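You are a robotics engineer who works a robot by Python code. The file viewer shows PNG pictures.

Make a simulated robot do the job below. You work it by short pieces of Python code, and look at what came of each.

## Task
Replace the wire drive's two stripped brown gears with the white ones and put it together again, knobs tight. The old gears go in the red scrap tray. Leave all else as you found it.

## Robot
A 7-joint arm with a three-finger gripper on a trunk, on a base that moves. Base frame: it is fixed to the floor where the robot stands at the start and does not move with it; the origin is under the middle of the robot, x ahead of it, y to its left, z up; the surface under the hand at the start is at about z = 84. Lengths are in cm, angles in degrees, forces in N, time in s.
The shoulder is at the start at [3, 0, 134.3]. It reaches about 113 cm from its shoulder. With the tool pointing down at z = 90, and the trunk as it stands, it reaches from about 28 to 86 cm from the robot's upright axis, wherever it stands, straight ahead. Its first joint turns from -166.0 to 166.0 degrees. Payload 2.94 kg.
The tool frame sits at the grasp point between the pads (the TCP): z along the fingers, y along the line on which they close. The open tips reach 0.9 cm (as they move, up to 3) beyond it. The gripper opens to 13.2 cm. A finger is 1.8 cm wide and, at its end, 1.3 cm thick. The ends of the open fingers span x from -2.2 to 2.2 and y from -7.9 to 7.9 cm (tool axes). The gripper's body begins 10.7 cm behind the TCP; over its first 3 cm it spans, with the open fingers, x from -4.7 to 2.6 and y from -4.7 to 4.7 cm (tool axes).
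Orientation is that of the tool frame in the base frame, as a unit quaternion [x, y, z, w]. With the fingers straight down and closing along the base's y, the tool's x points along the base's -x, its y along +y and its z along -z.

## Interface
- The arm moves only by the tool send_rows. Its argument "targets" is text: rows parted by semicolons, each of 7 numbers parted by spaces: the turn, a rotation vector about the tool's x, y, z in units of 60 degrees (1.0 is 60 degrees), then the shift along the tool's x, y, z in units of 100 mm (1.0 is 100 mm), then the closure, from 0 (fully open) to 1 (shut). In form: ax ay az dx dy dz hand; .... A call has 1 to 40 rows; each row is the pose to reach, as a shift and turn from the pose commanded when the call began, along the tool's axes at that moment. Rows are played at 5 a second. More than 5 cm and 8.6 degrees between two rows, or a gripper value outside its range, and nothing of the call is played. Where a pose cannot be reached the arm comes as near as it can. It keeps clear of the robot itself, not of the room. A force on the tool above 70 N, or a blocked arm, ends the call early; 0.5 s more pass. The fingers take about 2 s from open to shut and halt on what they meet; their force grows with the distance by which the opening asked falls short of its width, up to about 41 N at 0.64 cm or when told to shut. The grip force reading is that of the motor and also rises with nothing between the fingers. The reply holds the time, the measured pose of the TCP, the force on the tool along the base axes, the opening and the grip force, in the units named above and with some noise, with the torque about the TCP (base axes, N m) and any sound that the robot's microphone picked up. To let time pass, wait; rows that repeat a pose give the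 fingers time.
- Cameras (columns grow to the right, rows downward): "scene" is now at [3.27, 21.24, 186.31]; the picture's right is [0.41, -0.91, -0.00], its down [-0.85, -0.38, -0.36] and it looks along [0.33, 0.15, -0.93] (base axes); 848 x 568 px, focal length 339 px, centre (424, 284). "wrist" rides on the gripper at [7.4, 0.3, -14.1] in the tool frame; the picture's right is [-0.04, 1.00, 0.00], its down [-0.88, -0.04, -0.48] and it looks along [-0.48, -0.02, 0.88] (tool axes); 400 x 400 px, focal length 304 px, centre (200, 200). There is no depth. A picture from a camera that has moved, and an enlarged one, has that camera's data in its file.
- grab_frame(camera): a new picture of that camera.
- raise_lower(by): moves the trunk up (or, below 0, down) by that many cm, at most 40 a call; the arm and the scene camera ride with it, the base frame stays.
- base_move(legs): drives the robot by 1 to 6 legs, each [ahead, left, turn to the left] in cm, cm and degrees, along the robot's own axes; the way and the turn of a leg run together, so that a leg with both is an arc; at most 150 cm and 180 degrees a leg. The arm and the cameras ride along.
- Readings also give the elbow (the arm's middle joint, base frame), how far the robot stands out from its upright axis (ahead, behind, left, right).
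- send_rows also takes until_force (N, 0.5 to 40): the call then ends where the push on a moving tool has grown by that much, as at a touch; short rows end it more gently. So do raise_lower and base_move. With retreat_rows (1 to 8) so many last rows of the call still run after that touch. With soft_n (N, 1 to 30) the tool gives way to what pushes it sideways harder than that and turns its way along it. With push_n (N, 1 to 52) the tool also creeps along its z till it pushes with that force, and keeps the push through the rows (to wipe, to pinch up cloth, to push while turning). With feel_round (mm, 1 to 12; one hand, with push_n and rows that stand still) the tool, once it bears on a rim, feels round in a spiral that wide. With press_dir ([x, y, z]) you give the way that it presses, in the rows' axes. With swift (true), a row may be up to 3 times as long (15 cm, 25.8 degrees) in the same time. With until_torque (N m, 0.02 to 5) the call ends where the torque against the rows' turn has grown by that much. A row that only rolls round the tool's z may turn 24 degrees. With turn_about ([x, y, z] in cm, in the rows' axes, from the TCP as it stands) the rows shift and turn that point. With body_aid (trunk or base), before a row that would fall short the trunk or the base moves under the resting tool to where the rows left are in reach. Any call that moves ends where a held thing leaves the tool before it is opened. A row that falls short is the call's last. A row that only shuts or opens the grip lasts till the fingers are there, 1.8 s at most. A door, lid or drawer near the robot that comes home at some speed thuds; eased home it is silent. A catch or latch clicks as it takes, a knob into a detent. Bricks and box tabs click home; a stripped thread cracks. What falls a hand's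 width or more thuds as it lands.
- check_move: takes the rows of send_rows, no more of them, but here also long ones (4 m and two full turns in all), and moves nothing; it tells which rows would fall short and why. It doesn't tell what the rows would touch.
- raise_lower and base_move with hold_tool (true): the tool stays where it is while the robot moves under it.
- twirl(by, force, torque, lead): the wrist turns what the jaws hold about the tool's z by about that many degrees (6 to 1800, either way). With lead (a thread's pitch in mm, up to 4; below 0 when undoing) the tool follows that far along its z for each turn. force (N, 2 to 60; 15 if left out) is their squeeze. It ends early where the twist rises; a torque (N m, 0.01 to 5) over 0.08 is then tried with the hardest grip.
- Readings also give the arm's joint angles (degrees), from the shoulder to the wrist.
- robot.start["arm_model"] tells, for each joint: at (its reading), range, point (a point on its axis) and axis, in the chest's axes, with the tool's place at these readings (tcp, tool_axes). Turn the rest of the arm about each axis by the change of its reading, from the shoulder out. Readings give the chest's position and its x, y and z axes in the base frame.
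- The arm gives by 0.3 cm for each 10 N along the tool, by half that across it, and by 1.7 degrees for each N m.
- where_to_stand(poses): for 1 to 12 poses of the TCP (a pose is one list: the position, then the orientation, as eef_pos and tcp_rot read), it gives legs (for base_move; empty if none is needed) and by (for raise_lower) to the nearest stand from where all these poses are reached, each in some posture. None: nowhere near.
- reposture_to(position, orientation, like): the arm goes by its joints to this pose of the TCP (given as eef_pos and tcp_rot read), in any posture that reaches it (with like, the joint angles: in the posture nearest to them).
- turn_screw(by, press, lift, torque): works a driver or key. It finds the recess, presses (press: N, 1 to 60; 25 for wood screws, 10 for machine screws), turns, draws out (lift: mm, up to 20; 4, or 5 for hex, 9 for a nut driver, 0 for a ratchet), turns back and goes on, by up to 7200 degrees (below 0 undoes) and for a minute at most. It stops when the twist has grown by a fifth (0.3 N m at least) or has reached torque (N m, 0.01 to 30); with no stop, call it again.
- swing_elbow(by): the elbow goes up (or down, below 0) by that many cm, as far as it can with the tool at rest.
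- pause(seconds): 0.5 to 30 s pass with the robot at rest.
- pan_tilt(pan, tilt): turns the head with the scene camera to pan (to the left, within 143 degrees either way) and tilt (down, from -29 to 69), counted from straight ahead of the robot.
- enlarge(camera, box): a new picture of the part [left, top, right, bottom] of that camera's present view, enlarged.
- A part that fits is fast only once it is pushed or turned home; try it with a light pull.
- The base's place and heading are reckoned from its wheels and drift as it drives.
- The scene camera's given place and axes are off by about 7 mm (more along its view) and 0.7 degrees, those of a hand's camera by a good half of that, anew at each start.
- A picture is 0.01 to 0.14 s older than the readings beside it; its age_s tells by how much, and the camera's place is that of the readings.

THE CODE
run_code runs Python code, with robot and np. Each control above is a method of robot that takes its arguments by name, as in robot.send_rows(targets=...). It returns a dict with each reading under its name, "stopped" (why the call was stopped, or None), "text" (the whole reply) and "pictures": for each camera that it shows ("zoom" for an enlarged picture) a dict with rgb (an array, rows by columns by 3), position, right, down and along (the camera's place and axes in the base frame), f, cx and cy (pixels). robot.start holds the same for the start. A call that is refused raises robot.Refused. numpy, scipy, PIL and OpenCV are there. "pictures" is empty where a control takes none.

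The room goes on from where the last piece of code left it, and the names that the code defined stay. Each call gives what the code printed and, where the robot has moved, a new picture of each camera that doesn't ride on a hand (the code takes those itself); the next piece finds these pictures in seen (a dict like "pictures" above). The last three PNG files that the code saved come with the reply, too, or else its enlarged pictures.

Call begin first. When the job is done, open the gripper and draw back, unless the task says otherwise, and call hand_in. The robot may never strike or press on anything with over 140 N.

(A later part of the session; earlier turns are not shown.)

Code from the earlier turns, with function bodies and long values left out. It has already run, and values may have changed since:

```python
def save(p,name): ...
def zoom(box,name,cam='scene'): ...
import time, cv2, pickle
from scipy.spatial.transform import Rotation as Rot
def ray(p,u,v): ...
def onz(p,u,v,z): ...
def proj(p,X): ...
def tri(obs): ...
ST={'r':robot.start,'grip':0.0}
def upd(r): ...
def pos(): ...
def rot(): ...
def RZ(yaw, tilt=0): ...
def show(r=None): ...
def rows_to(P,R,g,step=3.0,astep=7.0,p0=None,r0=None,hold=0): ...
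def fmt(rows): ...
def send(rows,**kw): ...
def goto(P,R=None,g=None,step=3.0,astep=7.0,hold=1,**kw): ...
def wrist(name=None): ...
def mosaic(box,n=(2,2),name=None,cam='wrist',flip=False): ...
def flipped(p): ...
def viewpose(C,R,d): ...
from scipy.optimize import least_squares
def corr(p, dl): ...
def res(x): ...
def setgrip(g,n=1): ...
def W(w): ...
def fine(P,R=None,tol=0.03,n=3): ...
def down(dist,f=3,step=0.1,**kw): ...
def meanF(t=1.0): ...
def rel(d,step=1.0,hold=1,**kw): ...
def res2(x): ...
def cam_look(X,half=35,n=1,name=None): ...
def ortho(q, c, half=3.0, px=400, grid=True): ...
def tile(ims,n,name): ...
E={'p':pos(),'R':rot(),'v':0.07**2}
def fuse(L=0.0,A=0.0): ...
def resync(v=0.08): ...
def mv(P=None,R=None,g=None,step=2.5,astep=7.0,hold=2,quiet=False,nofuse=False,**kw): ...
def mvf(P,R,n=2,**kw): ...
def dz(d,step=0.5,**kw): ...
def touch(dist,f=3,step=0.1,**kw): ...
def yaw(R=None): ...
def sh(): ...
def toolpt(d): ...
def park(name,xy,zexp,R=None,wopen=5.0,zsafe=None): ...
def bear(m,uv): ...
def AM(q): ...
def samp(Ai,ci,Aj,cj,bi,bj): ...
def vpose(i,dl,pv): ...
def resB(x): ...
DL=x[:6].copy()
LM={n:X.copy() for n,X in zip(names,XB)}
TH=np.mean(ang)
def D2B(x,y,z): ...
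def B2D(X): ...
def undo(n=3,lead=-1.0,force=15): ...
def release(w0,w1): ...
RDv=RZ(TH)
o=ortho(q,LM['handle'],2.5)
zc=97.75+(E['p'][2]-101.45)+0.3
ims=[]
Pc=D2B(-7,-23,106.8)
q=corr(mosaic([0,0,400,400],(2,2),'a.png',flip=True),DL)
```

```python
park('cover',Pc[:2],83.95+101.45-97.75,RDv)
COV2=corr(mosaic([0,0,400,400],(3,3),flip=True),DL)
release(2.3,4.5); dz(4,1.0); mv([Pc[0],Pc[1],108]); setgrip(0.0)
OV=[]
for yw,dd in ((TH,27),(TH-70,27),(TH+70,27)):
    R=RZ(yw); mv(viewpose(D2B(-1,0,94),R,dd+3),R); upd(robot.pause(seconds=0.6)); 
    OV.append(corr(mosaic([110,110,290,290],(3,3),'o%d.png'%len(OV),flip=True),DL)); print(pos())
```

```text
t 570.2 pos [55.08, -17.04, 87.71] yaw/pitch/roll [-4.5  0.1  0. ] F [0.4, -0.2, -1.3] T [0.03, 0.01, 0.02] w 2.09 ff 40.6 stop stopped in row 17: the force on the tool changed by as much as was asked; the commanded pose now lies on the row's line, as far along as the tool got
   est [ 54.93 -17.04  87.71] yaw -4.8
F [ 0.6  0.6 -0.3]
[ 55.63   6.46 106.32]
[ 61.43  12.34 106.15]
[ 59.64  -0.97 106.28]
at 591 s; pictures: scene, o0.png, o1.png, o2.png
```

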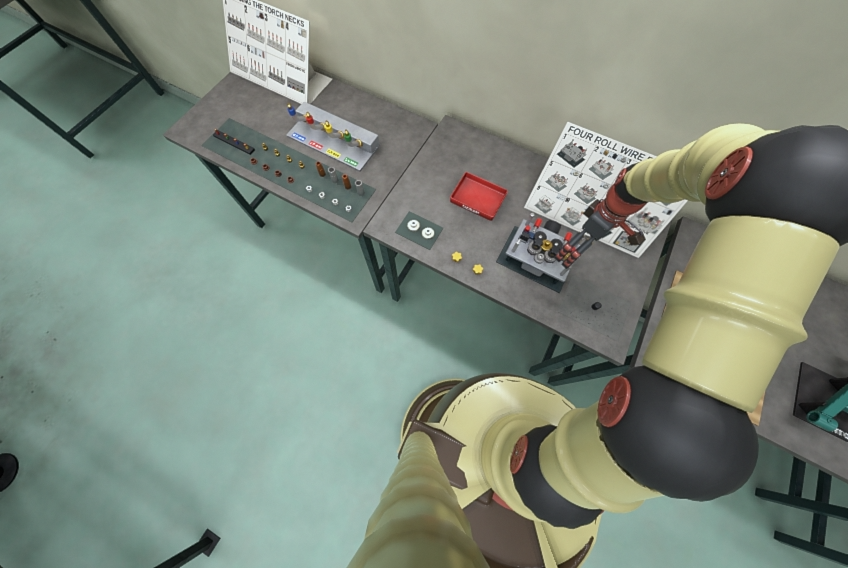

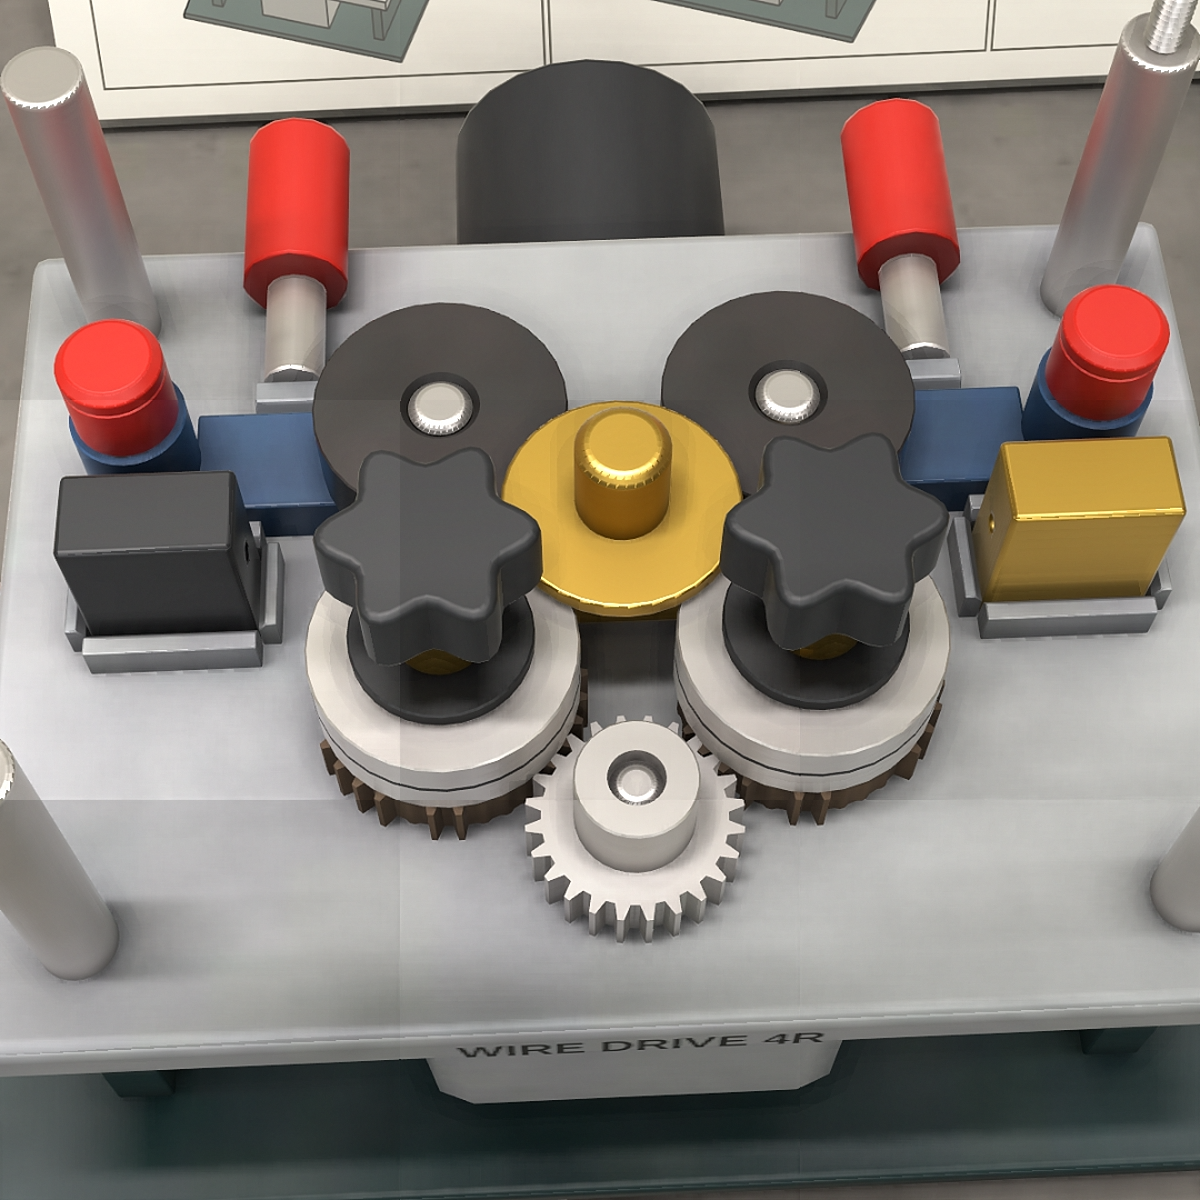

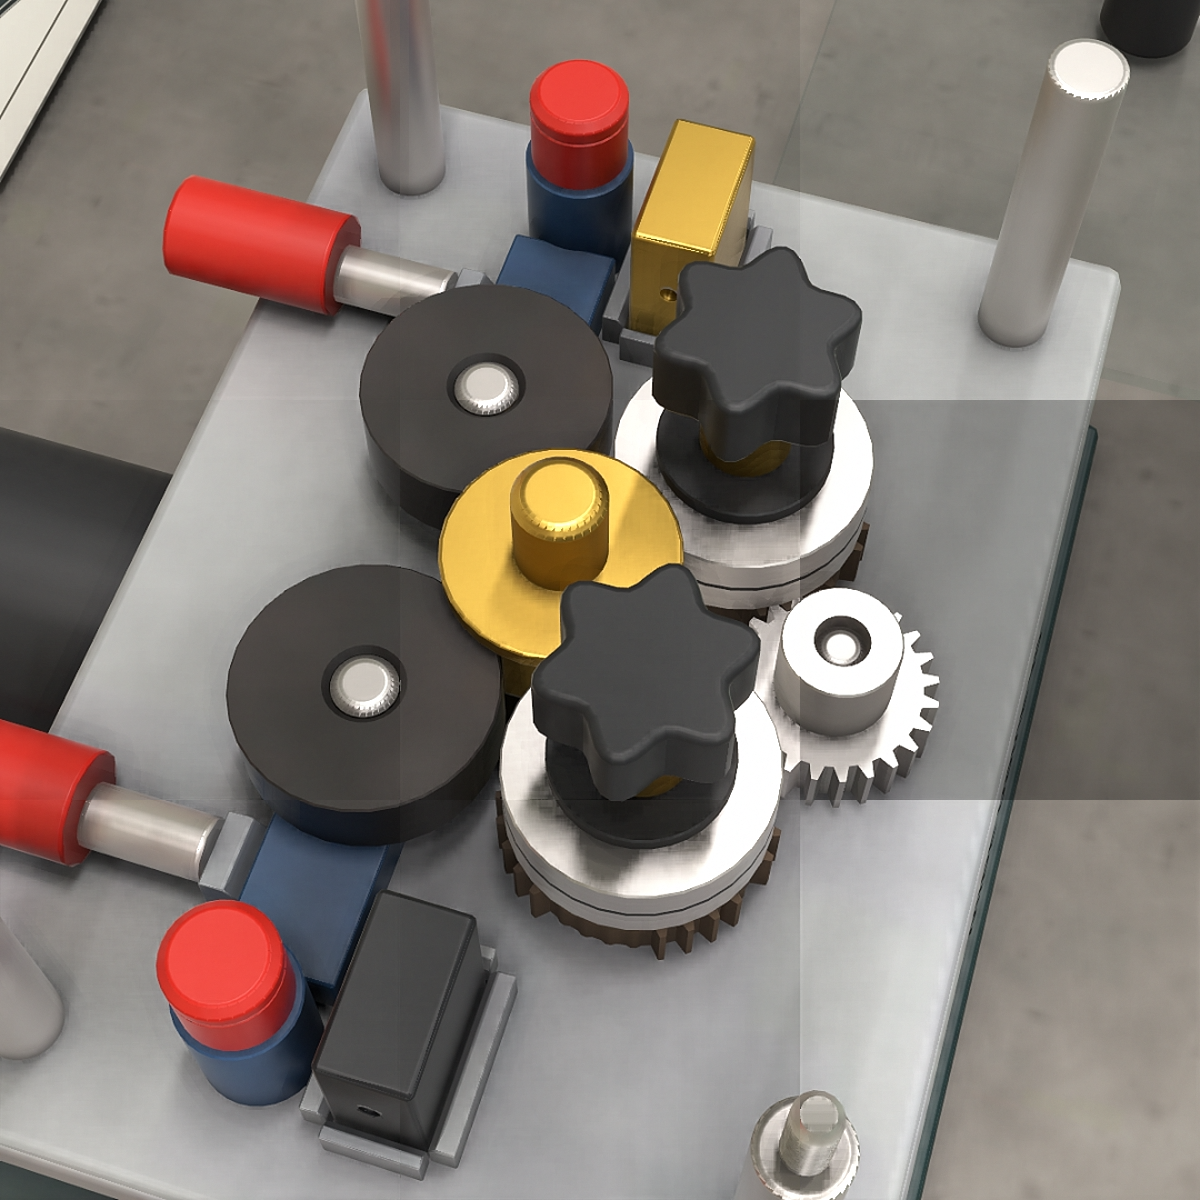

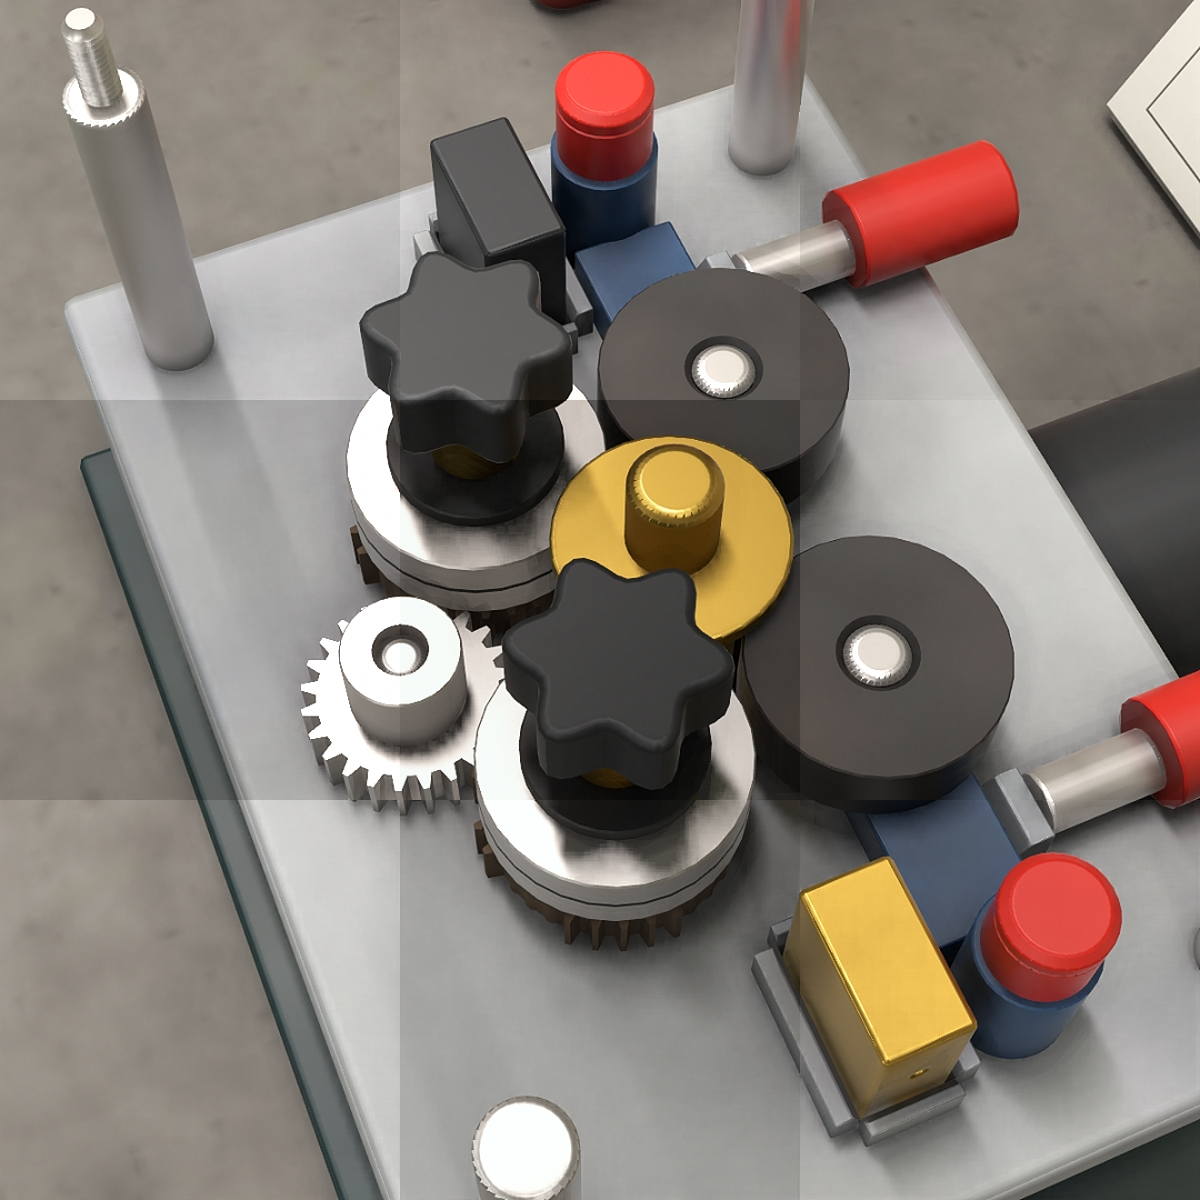

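```python
def pnp(q,obs,sp=0.08,sr=0.13,sig=1.2):
    A=AM(q); X=np.array([o[0] for o in obs]); uv=np.array([o[1] for o in obs],float)
    def ps(x):
        Rv=Rot.from_rotvec(np.radians(x[3:])).as_matrix(); return Rv@A, q['tcp']+x[:3]+Rv@(q['position']-q['tcp'])
    def f(x):
        A2,c=ps(x); d=(X-c)@A2
        return np.r_[((d[:,:2]/d[:,2:]*q['f']+[q['cx'],q['cy']])-uv).ravel()/sig,x[:3]/sp,x[3:]/sr]
    s=least_squares(f,np.zeros(6)); A2,c=ps(s.x); q2=dict(q); q2['position']=c; q2['right'],q2['down'],q2['along']=A2.T
    q2['tcp']=q['tcp']+s.x[:3]; q2['R']=Rot.from_rotvec(np.radians(s.x[3:]))*q['R']
    print('pnp',s.x,'rms px %.1f'%(np.sqrt(np.mean(s.fun[:-6]**2))*sig)); return q2
LD=dict(postBL=(5.5,8.18,97.75),postFR=(-5.5,-8.18,97.75),pinL=(2.08,2.69,93.97),pinR=(2.08,-2.69,93.97),pinion=(-4.28,0.0,93.78),redL=(2.08,7.47,95.42),redR=(2.08,-7.47,95.42))
LB={n:D2B(*v) for n,v in LD.items()}
o0=dict(pinL=(440,404),pinR=(788,392),pinion=(636,780),redL=(109,361),redR=(1115,326),postBL=(42,75),guide=(622,441),bL=(428,530),bR=(838,516),k1=(61,478),k2=(235,471),k3=(234,544),k4=(55,553),m1=(1001,444),m2=(1170,437),m3=(1186,509),m4=(1013,517),hub=(636,777),foot=(78,935))
o1=dict(pinR=(486,384),pinL=(365,684),pinion=(841,646),redR=(580,95),redL=(221,957),postFR=(1088,67),guide=(560,490),bR=(759,329),bL=(646,661),k2=(384,892),k3=(476,916),k4=(414,1099),k1=(315,1071),m2=(678,121),m3=(754,136),m4=(715,253),m1=(634,235),stud=(820,1110),hub=(842,640))
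o2=dict(pinL=(724,368),pinR=(878,650),pinion=(400,655),redL=(604,86),redR=(1060,909),postFR=(526,1148),guide=(675,479),bL=(466,329),bR=(617,656),stud=(81,19),k4=(431,139),k1=(505,118),k2=(564,226),k3=(492,251),m4=(802,891),m1=(889,857),m2=(976,1023),m3=(887,1062),hub=(400,650))
OO=[o0,o1,o2]
OVp=[pnp(q,[(LB[n],o[n]) for n in o if n in LB]) for q,o in zip(OV,OO)]
for n in ('guide','bL','bR','k1','k2','k3','k4','m1','m2','m3','m4','stud','hub'):
    X,e=tri([(q,*o[n]) for q,o in zip(OVp,OO) if n in o]); print(n,B2D(X),np.abs(e).max())
def circ(im,q,c,r,col=(0,255,0),n=72):
    a=np.linspace(0,2*np.pi,n,endpoint=False)
    for t in a:
        u,v=proj(q,np.array(c)+[r*np.cos(t),r*np.sin(t),0]); cv2.circle(im,(int(round((u-.5)*8)),int(round((v-.5)*8))),9,col,-1,cv2.LINE_AA,3)
def fitcirc(obs,cxy,z0=94,r0=2):
    # obs: (q,[pixels]); circle about a known vertical axis
    def f(x): return np.concatenate([[np.linalg.norm(onz(q,u,v,x[0])[:2]-cxy[:2])-x[1] for u,v in pts] for q,pts in obs])
    s=least_squares(f,[z0,r0]); return s.x,np.abs(s.fun).max()
GL=D2B(-2.02,2.7,0); GR=D2B(-2.02,-2.7,0); CG=D2B(0,0,0)
print('roll top',fitcirc([(OVp[0],[(306,650),(580,650),(443,771)]),(OVp[1],[(501,770),(783,770),(640,896)]),(OVp[2],[(346,460),(470,570)])],GL))
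print('flange',fitcirc([(OVp[0],[(622,400),(622,606),(503,500),(742,500)]),(OVp[1],[(440,555),(560,449),(683,550)]),(OVp[2],[(552,545),(672,436),(793,540)])],CG))
print('idler',fitcirc([(OVp[1],[(227,690),(365,565),(365,811),(502,690)]),(OVp[2],[(724,268),(849,372),(598,372)])],D2B(2.08,2.69,0)))
print('knob flange',fitcirc([(OVp[0],[(347,635),(535,635),(441,717)]),(OVp[1],[(545,762),(738,758),(641,843)])],GL))
print('plate',fitcirc([(OVp[0],[(78,978),(118,937)]),(OVp[2],[(180,371),(214,340)])],D2B(-5.5,8.18,0),91,0.6))
```

```text
pnp [-0.1  -0.1   0.09 -0.1  -0.03  0.04] rms px 0.7
pnp [-0.02  0.    0.03 -0.   -0.03 -0.01] rms px 0.7
pnp [ 0.   -0.01 -0.02 -0.   -0.11  0.02] rms px 0.8
guide [-0.02 -0.   96.01] 1.5
bL [-2.03  2.7  97.15] 1.4
bR [-2.05 -2.71 97.1 ] 2.6
k1 [ 0.64  8.26 94.49] 0.8
k2 [ 0.64  5.74 94.55] 2.8
k3 [-0.62  5.7  94.58] 2.8
k4 [-0.68  8.24 94.57] 2.0
m1 [ 0.63 -5.73 94.52] 1.2
m2 [ 0.63 -8.23 94.53] 2.1
m3 [-0.66 -8.24 94.58] 1.1
m4 [-0.68 -5.72 94.58] 2.0
stud [-5.48  8.15 99.27] 0.4
hub [-4.28  0.   93.96] 0.8
roll top (array([93.88,  1.99]), np.float64(0.044769840812385775))
flange (array([94.34,  1.77]), np.float64(0.016241545565309323))
idler (array([93.91,  1.96]), np.float64(0.012291108515063653))
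knob flange (array([94.26,  1.34]), np.float64(0.020397365769471154))
plate (array([91.58,  0.57]), np.float64(0.02120786099621741))
at 591 s; pictures: none, as the robot has not moved
```

```python
setgrip(W(3.8),2)
mv([*GL[:2],106],RZ(TH-20)); mvf([*GL[:2],102],RZ(TH-115)); sh()
q=cam_look(D2B(-2.02,2.7,97.15),50,1); o=ortho(q,D2B(-2.02,2.7,97.15),2.5)
r=mv([*GL[:2],99.2],step=0.2,until_force=3); sh()
a=mosaic([120,70,280,230],(1,1),flip=True)
setgrip(W(3.2),2); print(meanF(0.5)); setgrip(1.0,3); print(meanF()); sh()
b=mosaic([120,70,280,230],(1,1),flip=True)
tile([o,a['rgb'],b['rgb']],3,'a.png')
```

```text
t 600.6 pos [61.99, 8.15, 101.95] yaw/pitch/roll [-119.9   -0.2   -0. ] F [0.5, -0.3, 0.3] T [-0.01, -0.01, 0.03] w 3.82 ff 0.1 stop None
   est [ 62.03   8.14 101.98] yaw -119.8
t 604.0 pos [62.17, 8.19, 99.19] yaw/pitch/roll [-119.9   -0.2   -0. ] F [-0.4, 1.0, -0.5] T [-0.02, 0.0, 0.03] w 3.82 ff 0.1 stop None
   est [62.09  8.15 99.2 ] yaw -119.8
(array([-0.1,  0. , -0.6]), array([ 0.01,  0.01, -0.01]))
(array([-3.4,  3.5,  1.4]), array([0.07, 0.03, 0.  ]))
t 608.1 pos [61.88, 8.43, 99.18] yaw/pitch/roll [-119.8    0.3   -0. ] F [-3.4, 3.5, 1.4] T [0.07, 0.03, 0.0] w 2.82 ff 41.4 stop None
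   est [62.09  8.15 99.2 ] yaw -119.8
at 608 s; pictures: scene, a.png
```

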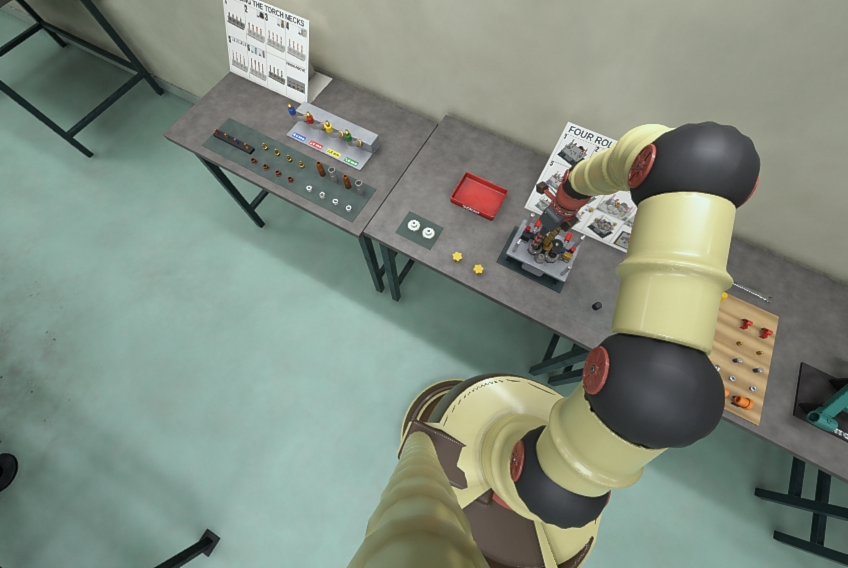

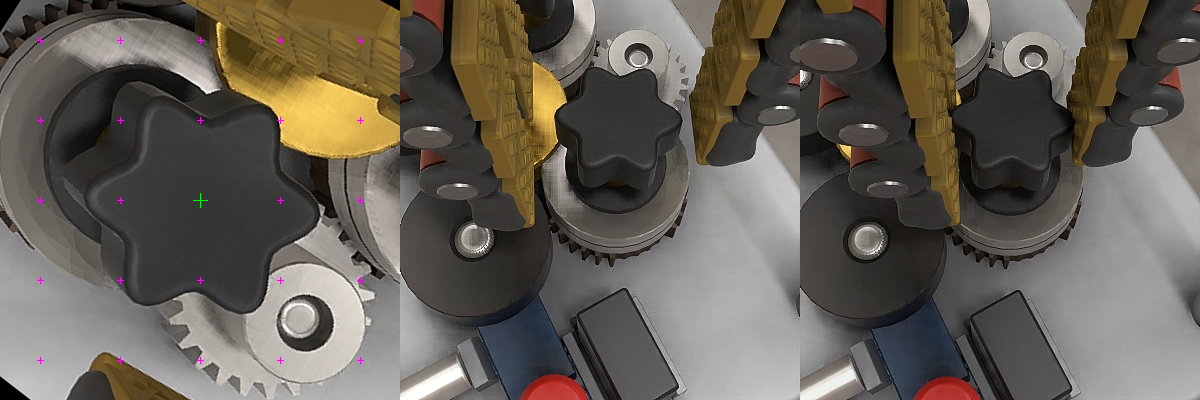

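```python
def turn(d,lead=0.0,astep=8.0,**kw):
    # d>0: counter-clockwise from above; the tool rises by lead cm a turn
    R1=Rot.from_euler('z',d,degrees=True)*E['R']; n=int(np.ceil(abs(d)/astep)); h=lead*d/360
    ax=E['R'].inv().apply([0,0,1.0])
    rows=[np.r_[ax*d*k/n/60,ax*h*k/n/10,ST['grip']] for k in range(1,n+1)]
    y0=yaw(); r=send(rows+[rows[-1]]*kw.pop('hold',1),**kw)
    if r['stopped']:
        dd=(yaw(rot())-y0); dd=(dd+20)%360-20 if d>0 else -((-dd+20)%360-20)
        E['R']=Rot.from_euler('z',dd,degrees=True)*E['R']; E['p']=E['p']+[0,0,lead*dd/360]; r['turned']=dd
    else: E['R']=R1; E['p']=E['p']+[0,0,h]; r['turned']=d
    return r
def relax(k=0.012,zf=0.0,kz=0.025):
    F,T=meanF(0.5); d=np.array([F[0]*k,F[1]*k,(F[2]-zf)*kz])
    if np.linalg.norm(F-[0,0,zf])>2.0: mv(E['p']+d,nofuse=True,hold=1)
    return F
def undo_stroke(d,wg,wo,first=False):
    if not first:
        setgrip(W(wo),2); turn(-d,0,astep=20); setgrip(W(wg),3)
    log=[]
    for k in range(3):
        r=turn(d/3,0.1); log.append(np.r_[r['force'],r['torque'][2]])
        if r['stopped']: print(r['stopped']); return None
    F0,_=meanF(0.5); mv(E['p']+[0,0,0.2],nofuse=True); F1,_=meanF(0.5)
    print(np.array(log).round(2).tolist(),'F0',F0,'pull',F1,'w',ST['r']['grip_width'],ST['r']['finger_force'],'z %.2f'%E['p'][2])
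    if F1[2]>-2.0:
        mv(E['p']+[0,0,0.2],nofuse=True); F2,_=meanF(0.5); print('  more pull',F2)
        if F2[2]>-2.5: return True
        mv(E['p']+[0,0,-0.2],nofuse=True)
    mv(E['p']+[0,0,-0.2],nofuse=True); return False
print(relax()); print(meanF())
print(undo_stroke(230,2.5,3.6,True)); sh()
print(undo_stroke(230,2.5,3.6)); sh()
mosaic([120,70,280,230],(1,1),'a.png',flip=True);
```

```text
[-3.7  4.6 -0.3]
(array([-3.6,  0.9, -0.1]), array([0.03, 0.07, 0.03]))
[[-3.9, 0.4, 3.3, 0.05], [-3.0, -3.9, 1.6, -0.06], [-1.1, -2.0, 1.7, -0.02]] F0 [-1.4 -2.3  2.2] pull [-0.1 -2.8 -6. ] w 2.82 41.0 z 99.45
False
t 619.6 pos [62.03, 8.17, 99.25] yaw/pitch/roll [110.5   0.   -0. ] F [-2.1, -2.9, -0.4] T [-0.08, -0.11, 0.04] w 2.82 ff 40.9 stop None
   est [62.05  8.21 99.25] yaw 110.2
[[-2.7, 1.4, -0.6, -0.02], [-1.7, -3.2, 0.5, 0.0], [-2.0, -1.7, 1.9, 0.01]] F0 [-2.4 -2.   1.7] pull [-0.3 -3.  -6.4] w 2.82 15.3 z 99.52
False
t 634.3 pos [61.98, 8.24, 99.36] yaw/pitch/roll [110.1   0.3  -0.1] F [-1.5, -2.8, 0.6] T [-0.1, 0.08, 0.02] w 2.82 ff 15.3 stop None
   est [62.05  8.21 99.32] yaw 110.2
at 634 s; pictures: scene, a.png
```

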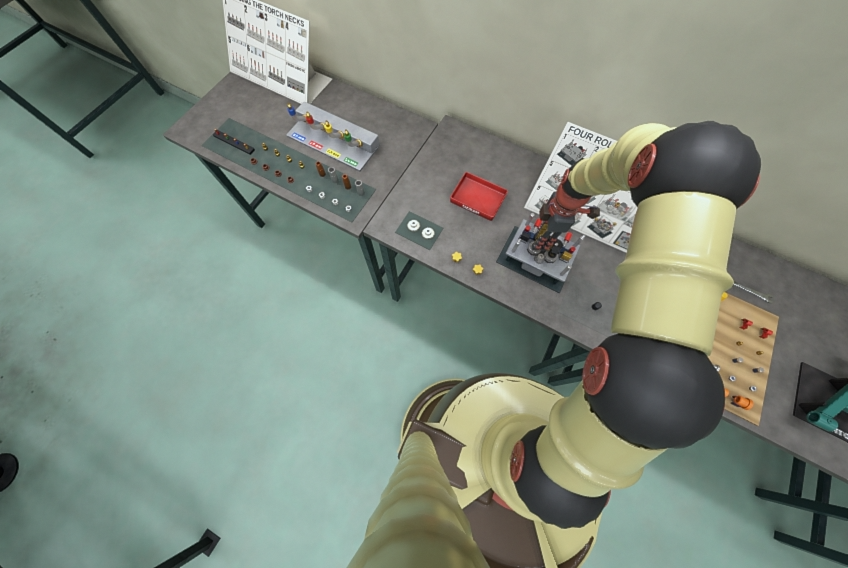

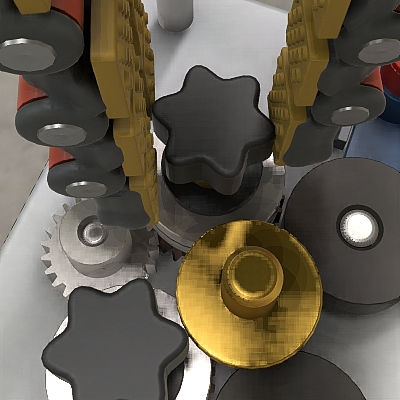

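```python
mv(E['p']+[-0.03,-0.02,0],nofuse=True)
for i in range(8):
    ok=undo_stroke(230,2.5,3.6)
    if ok or ok is None: break
print(i+3,ok); sh()
mosaic([120,70,280,230],(1,1),'a.png',flip=True);
```

```text
[[-4.0, -0.3, -0.1, 0.0], [-2.8, -3.2, 0.3, -0.01], [0.2, -3.8, -0.7, -0.03]] F0 [ 0.5 -2.7 -1.7] pull [ 3.5 -4.1 -2.2] w 2.79 14.3 z 99.58
[[-2.6, 1.3, 2.5, -0.04], [-1.7, -3.3, 2.1, 0.0], [0.0, -2.6, -0.5, -0.06]] F0 [-1.  -2.5  0.4] pull [ 2.8 -1.4 -2.9] w 2.82 14.9 z 99.64
[[-2.0, -0.2, 2.7, -0.04], [-4.3, -2.5, 2.1, -0.03], [-0.9, -2.8, -0.2, -0.03]] F0 [-0.6 -2.  -0.1] pull [-1.  -2.1 -1.8] w 2.8 14.7 z 99.71
  more pull [ 1.3 -2.7 -6.3]
[[-1.9, 2.1, 1.7, 0.0], [-1.4, -2.3, -1.2, -0.05], [0.8, -0.9, -0.2, -0.05]] F0 [ 1.7 -0.2 -0.1] pull [ 4.6 -3.3 -5.1] w 2.79 13.6 z 99.77
[[-1.9, -0.6, 0.4, 0.01], [-0.8, -0.9, 0.0, -0.02], [1.9, -0.9, 0.3, 0.01]] F0 [ 3.  -1.7  0.3] pull [ 0.9 -0.3 -0.7] w 2.79 14.7 z 99.84
  more pull [ 0.  -0.8  0.8]
7 True
t 711.6 pos [61.94, 8.23, 99.94] yaw/pitch/roll [110.3   0.2  -0.1] F [0.0, -0.8, 0.8] T [0.0, 0.02, 0.01] w 2.79 ff 15.0 stop None
   est [ 62.02   8.19 100.04] yaw 110.2
at 712 s; pictures: scene, a.png
```

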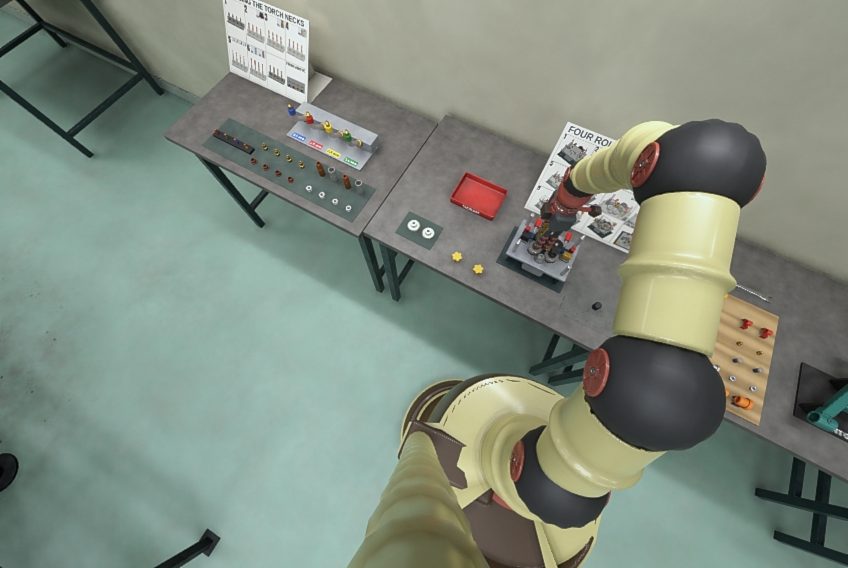

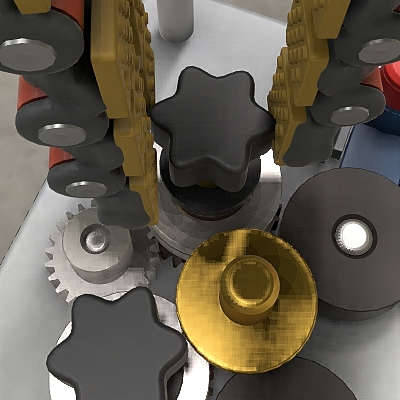

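```python
setgrip(1.0,2)
r=dz(2.0,0.15,until_force=5); sh()
a=mosaic([120,70,280,230],(1,1),flip=True)
dz(5,1.5)
mv([59,24,107],RZ(0))
park('bL',(59,24),83.95+99.2-93.95,RZ(0))
b=mosaic([120,70,280,230],(1,1),flip=True)
release(2.9,4.5); dz(3,1.0); c=mosaic([120,70,280,230],(1,1),flip=True)
mv([59,24,106]); setgrip(W(3.8),1)
mv([*GR[:2],105],RZ(TH-40)); mvf([*GR[:2],102],RZ(TH-130)); sh()
q=cam_look(D2B(-2.02,-2.7,97.15),50,1); o=ortho(q,D2B(-2.02,-2.7,97.15),2.5)
tile([a['rgb'],b['rgb'],c['rgb'],o],2,'a.png')
```

```text
t 716.5 pos [62.0, 8.37, 102.02] yaw/pitch/roll [110.3   0.2  -0.1] F [0.7, -0.5, 0.0] T [-0.02, -0.01, 0.01] w 2.77 ff 38.3 stop None
   est [ 62.01   8.25 102.03] yaw 110.2
t 730.4 pos [58.9, 24.08, 89.24] yaw/pitch/roll [-0.2 -0.1  0.2] F [0.3, -0.2, 0.3] T [0.04, 0.02, 0.02] w 2.77 ff 39.2 stop stopped in row 18: the force on the tool changed by as much as was asked; the commanded pose now lies on the row's line, as far along as the tool got
   est [58.98 24.05 89.24] yaw -0.0
F [ 0.7  0.6 -1.3]
t 744.2 pos [61.54, 2.7, 102.03] yaw/pitch/roll [-134.7    0.3    0. ] F [-0.4, 0.6, -0.7] T [0.02, 0.02, 0.01] w 3.75 ff 0.0 stop None
   est [ 61.58   2.74 102.01] yaw -134.8
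at 744 s; pictures: scene, a.png
```

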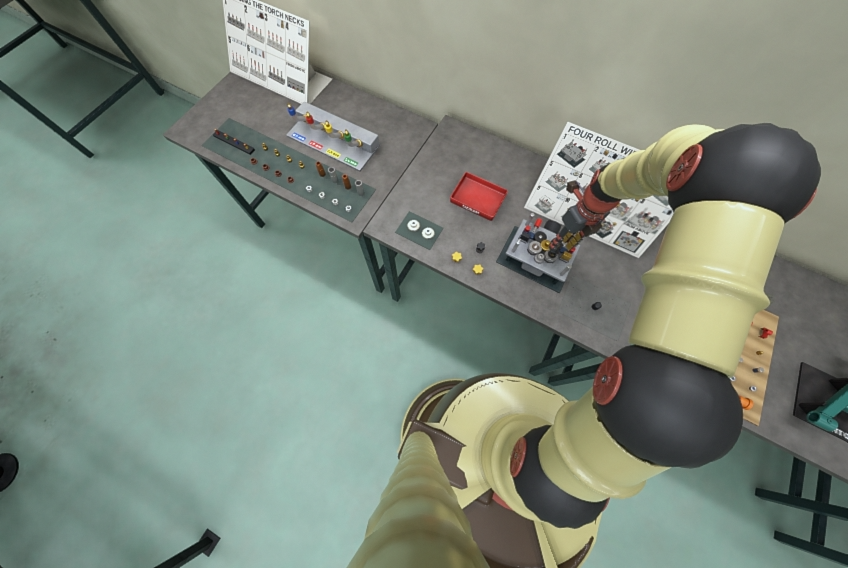

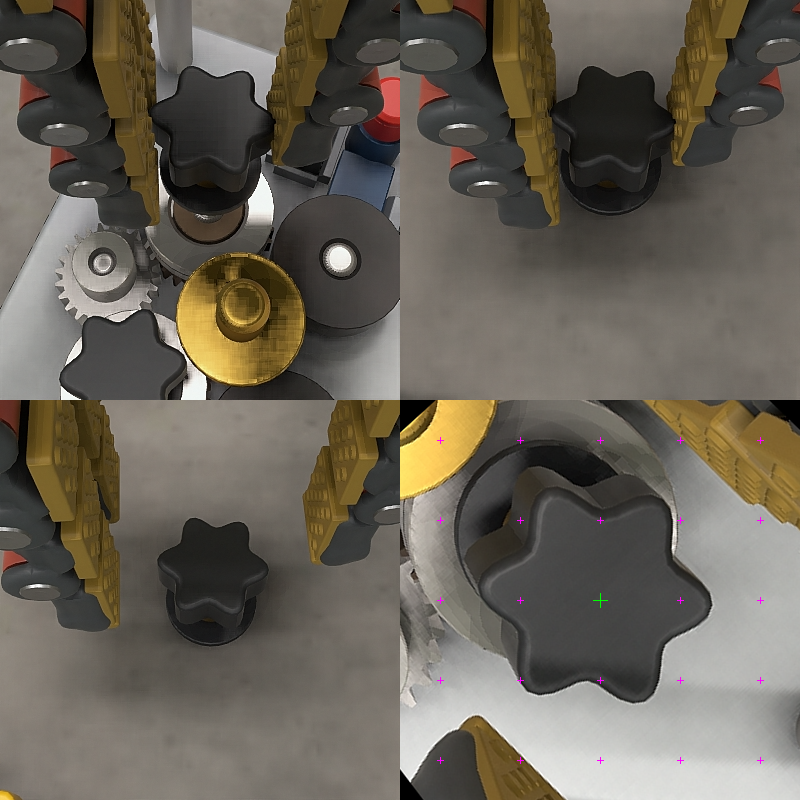

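```python
r=mv([GR[0]+0.03,GR[1]+0.04,99.2],step=0.2,until_force=3); sh()
setgrip(W(3.2),2); setgrip(1.0,3); print(relax()); print(meanF()); sh()
print(undo_stroke(260,2.5,3.6,True))
for i in range(8):
    ok=undo_stroke(260,2.5,3.6)
    if ok or ok is None: break
print(i+2,ok); sh()
mosaic([120,70,280,230],(1,1),'a.png',flip=True);
```

```text
t 747.7 pos [61.6, 2.69, 99.12] yaw/pitch/roll [-134.8   -0.1    0.1] F [-0.1, -0.7, -0.6] T [-0.02, -0.04, 0.0] w 3.75 ff 0.1 stop None
   est [61.62  2.76 99.17] yaw -134.8
[-1.6  2.4  0. ]
(array([-1.3,  2.5,  0.2]), array([ 0.03,  0.07, -0.02]))
t 752.9 pos [61.49, 2.88, 99.03] yaw/pitch/roll [-134.8    0.     0.1] F [-1.3, 2.5, 0.2] T [0.03, 0.07, -0.02] w 2.77 ff 41.2 stop None
   est [61.6   2.79 99.17] yaw -134.8
[[-2.9, 1.2, -0.2, -0.02], [-4.4, 1.0, 0.1, -0.03], [-3.9, 0.5, 0.3, -0.02]] F0 [-2.3  1.6  0. ] pull [-3.7  0.2 -3.8] w 2.76 40.6 z 99.44
False
[[-5.1, 0.7, 4.7, -0.06], [-1.9, -2.9, 2.2, 0.03], [-1.1, 1.5, 0.7, -0.03]] F0 [-2.8  1.7 -0.4] pull [-0.5  1.3 -6.8] w 2.79 11.3 z 99.52
[[-2.8, 0.6, 0.9, -0.02], [-4.2, 1.3, 0.5, -0.04], [-3.7, 0.8, 2.2, -0.02]] F0 [-3.6  1.3  1.6] pull [-1.9  1.3 -6.9] w 2.81 14.0 z 99.59
[[-4.2, -0.7, 0.2, 0.0], [-3.2, -0.9, -0.5, 0.01], [-3.1, -0.7, 0.7, -0.02]] F0 [-2.   0.7 -0.8] pull [ 1.4  0.3 -6.6] w 2.81 13.6 z 99.66
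[[-3.8, 0.6, 0.2, -0.05], [-1.4, -2.5, 0.2, 0.0], [-1.2, -2.5, -2.0, -0.02]] F0 [-1.4 -2.6 -1.5] pull [-1.2 -1.9 -7.7] w 2.77 14.8 z 99.73
[[-2.8, 3.2, 0.1, 0.0], [-3.6, -0.6, 0.3, -0.03], [-1.9, 0.0, 1.4, 0.02]] F0 [-1.   0.2  1.8] pull [-2.  -0.9  0.1] w 2.79 13.9 z 99.80
  more pull [-1.5  0.8 -0.7]
6 True
t 842.5 pos [61.63, 2.81, 99.98] yaw/pitch/roll [125.3  -0.1   0.1] F [-1.5, 0.8, -0.7] T [0.04, 0.07, -0.04] w 2.79 ff 14.3 stop None
   est [ 61.6    2.79 100.  ] yaw 125.2
at 843 s; pictures: scene, a.png
```

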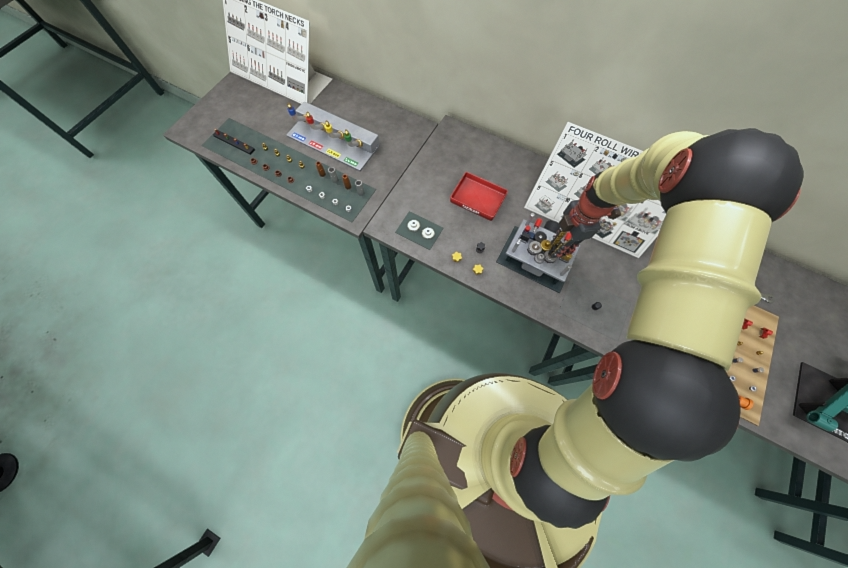

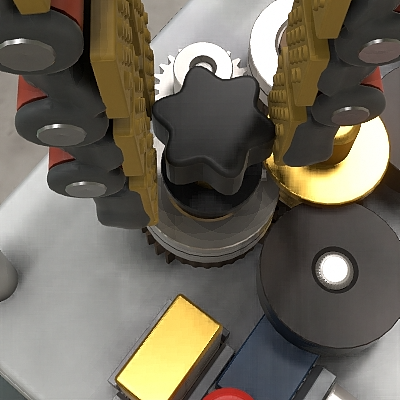

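```python
setgrip(1.0,2)
r=dz(2.0,0.15,until_force=5); sh()
dz(5,1.5)
mv([59,20,107],RZ(20)); mv([59.5,32,107],RZ(0))
park('bR',(59.5,32),89.2,RZ(0))
release(2.9,4.5); dz(3,1.0); 
mv([59.5,32,107]); setgrip(0.0,1)
R=RZ(TH); mv(viewpose(D2B(-1,0,94),R,29),R); upd(robot.pause(seconds=0.6)); 
A1=corr(mosaic([130,130,270,270],(2,2),'a.png',flip=True),DL)
R=RZ(TH,-35); P=viewpose(D2B(0,0,93),R,32); print(P)
print(robot.check_move(targets=fmt(rows_to(P,R,0.0,p0=E['p'],r0=E['R'])))['text'][:600])
```

```text
t 847.1 pos [61.47, 2.95, 102.01] yaw/pitch/roll [125.3  -0.1   0.1] F [0.1, -0.2, -0.7] T [0.01, 0.06, 0.03] w 2.79 ff 38.0 stop None
   est [ 61.56   2.84 102.01] yaw 125.2
t 862.8 pos [59.53, 31.79, 89.22] yaw/pitch/roll [ 0.1 -0.1  0.2] F [1.4, -1.1, 0.3] T [-0.02, 0.0, 0.0] w 2.79 ff 39.2 stop stopped in row 18: the force on the tool changed by as much as was asked; the commanded pose now lies on the row's line, as far along as the tool got
   est [59.52 32.01 89.22] yaw 0.0
F [ 0.1  0.3 -0.2]
[49.38  6.83 99.87]
every row is in reach
at 874 s; pictures: scene, a.png
```

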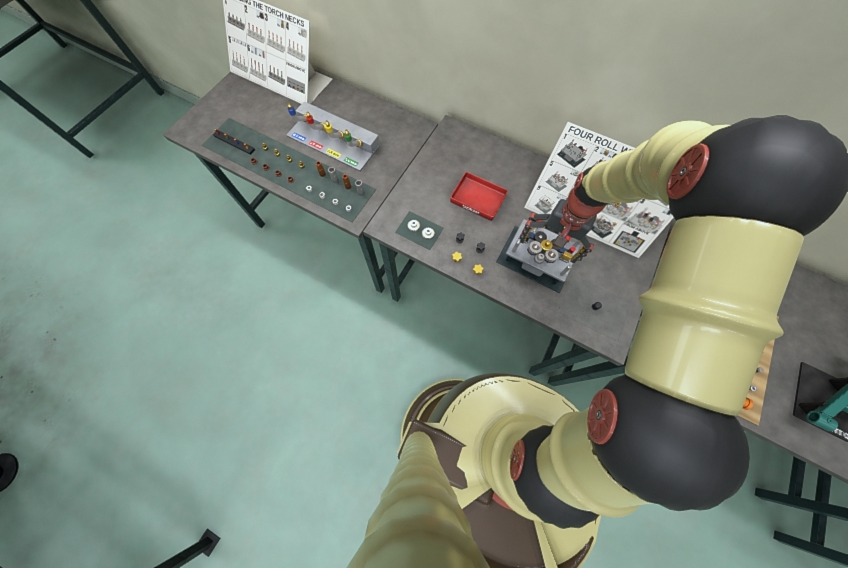

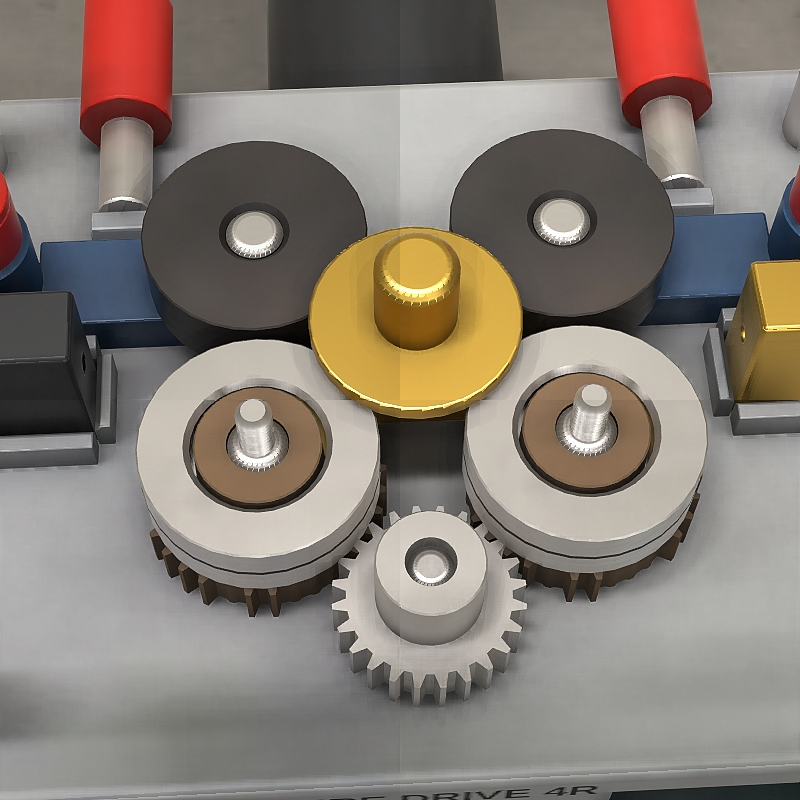

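```python
RL=RZ(TH,-35); PL=viewpose(D2B(0,0,93),RL,32)
mv(PL+[0,0,5],RL); mv(PL,RL); upd(robot.pause(seconds=0.6)); sh()
LOW0=corr(mosaic([110,140,290,260],(3,2),'a.png',flip=True),DL)
mv(PL+[0,0,6],RL)
```

```text
t 878.3 pos [49.43, 6.56, 99.98] yaw/pitch/roll [ -5.9 -34.7  -3.2] F [-0.3, 0.2, -0.3] T [-0.02, 0.02, 0.01] w 13.21 ff 0.0 stop None
   est [49.45  6.77 99.89] yaw -5.9
at 880 s; pictures: scene, a.png
```

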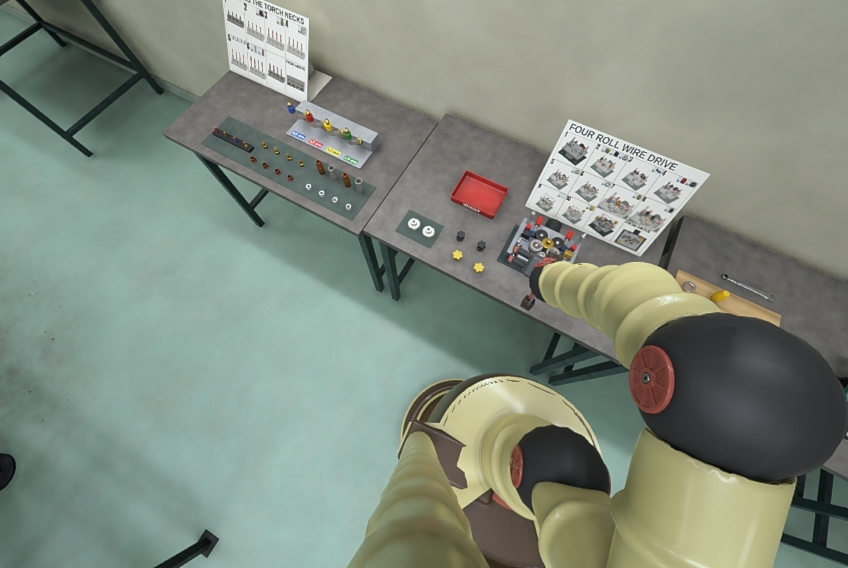

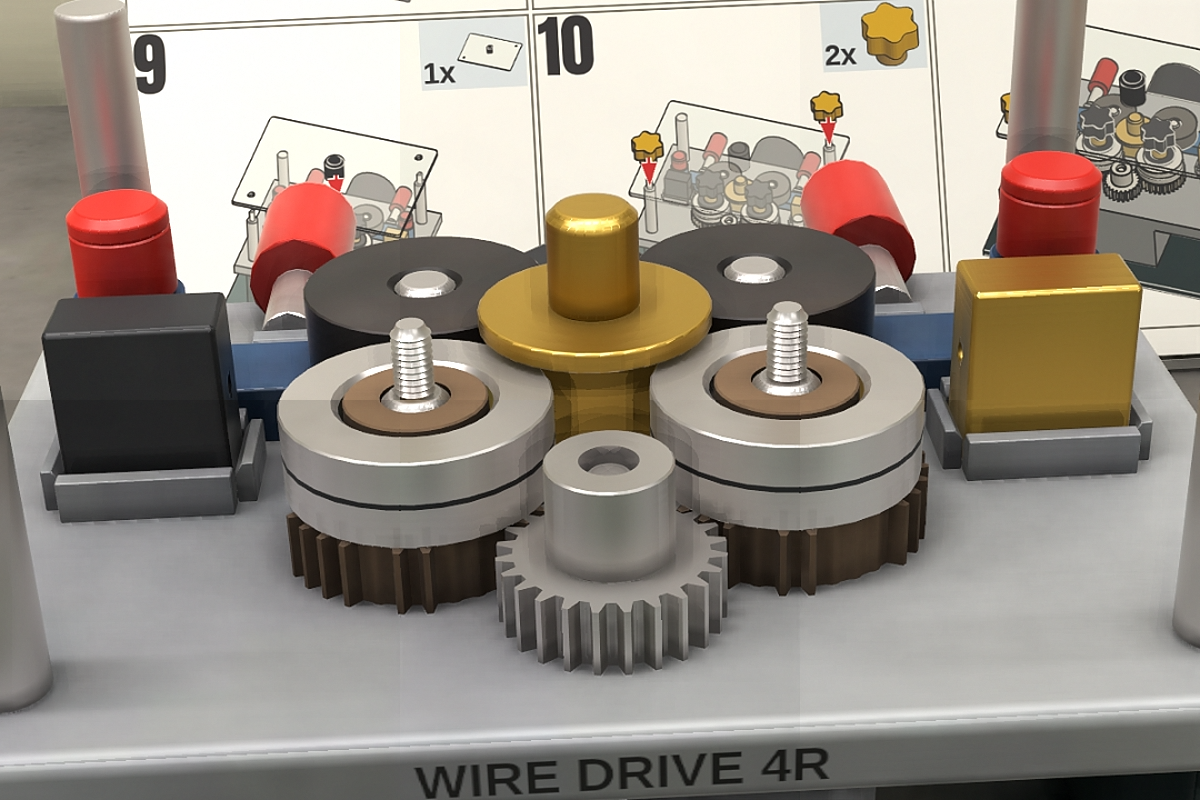

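```python
mv([56,6,108],RZ(TH)); setgrip(W(2.4),2)
RG=RZ(TH-90)
mv(D2B(0,0,105),RG); mvf(D2B(-0.05,0,100.2),RG); sh()
q=cam_look(D2B(0,0,96),50,1); o=ortho(q,D2B(0,0,96),2.5)
r=mv(D2B(-0.05,0,97.5),RG,step=0.2,until_force=3); sh()
a=mosaic([120,70,280,230],(1,1),flip=True)
setgrip(W(1.7),2); print(meanF(0.5)); setgrip(W(1.0),3); print(meanF()); sh()
b=mosaic([120,70,280,230],(1,1),flip=True)
tile([o,a['rgb'],b['rgb']],3,'a.png')
```

```text
t 889.2 pos [64.1, 5.2, 100.22] yaw/pitch/roll [-95.   -3.7  -0.2] F [0.3, 0.1, 0.1] T [0.0, 0.0, 0.0] w 2.39 ff 0.1 stop None
   est [ 63.88   5.26 100.21] yaw -94.8
t 892.6 pos [63.86, 5.25, 97.59] yaw/pitch/roll [-95.   -3.3  -0.4] F [0.1, -0.5, 0.2] T [0.03, -0.02, 0.0] w 2.39 ff 0.1 stop None
   est [63.81  5.27 97.53] yaw -94.8
(array([-0.4,  0.9,  0. ]), array([0.  , 0.01, 0.01]))
(array([-4.2,  0. ,  0.3]), array([-0.02,  0.18,  0.01]))
t 896.5 pos [63.76, 5.27, 97.56] yaw/pitch/roll [-95.   -2.6  -0.4] F [-4.2, 0.0, 0.3] T [-0.02, 0.18, 0.01] w 1.38 ff 17.3 stop None
   est [63.81  5.27 97.53] yaw -94.8
at 897 s; pictures: scene, a.png
```

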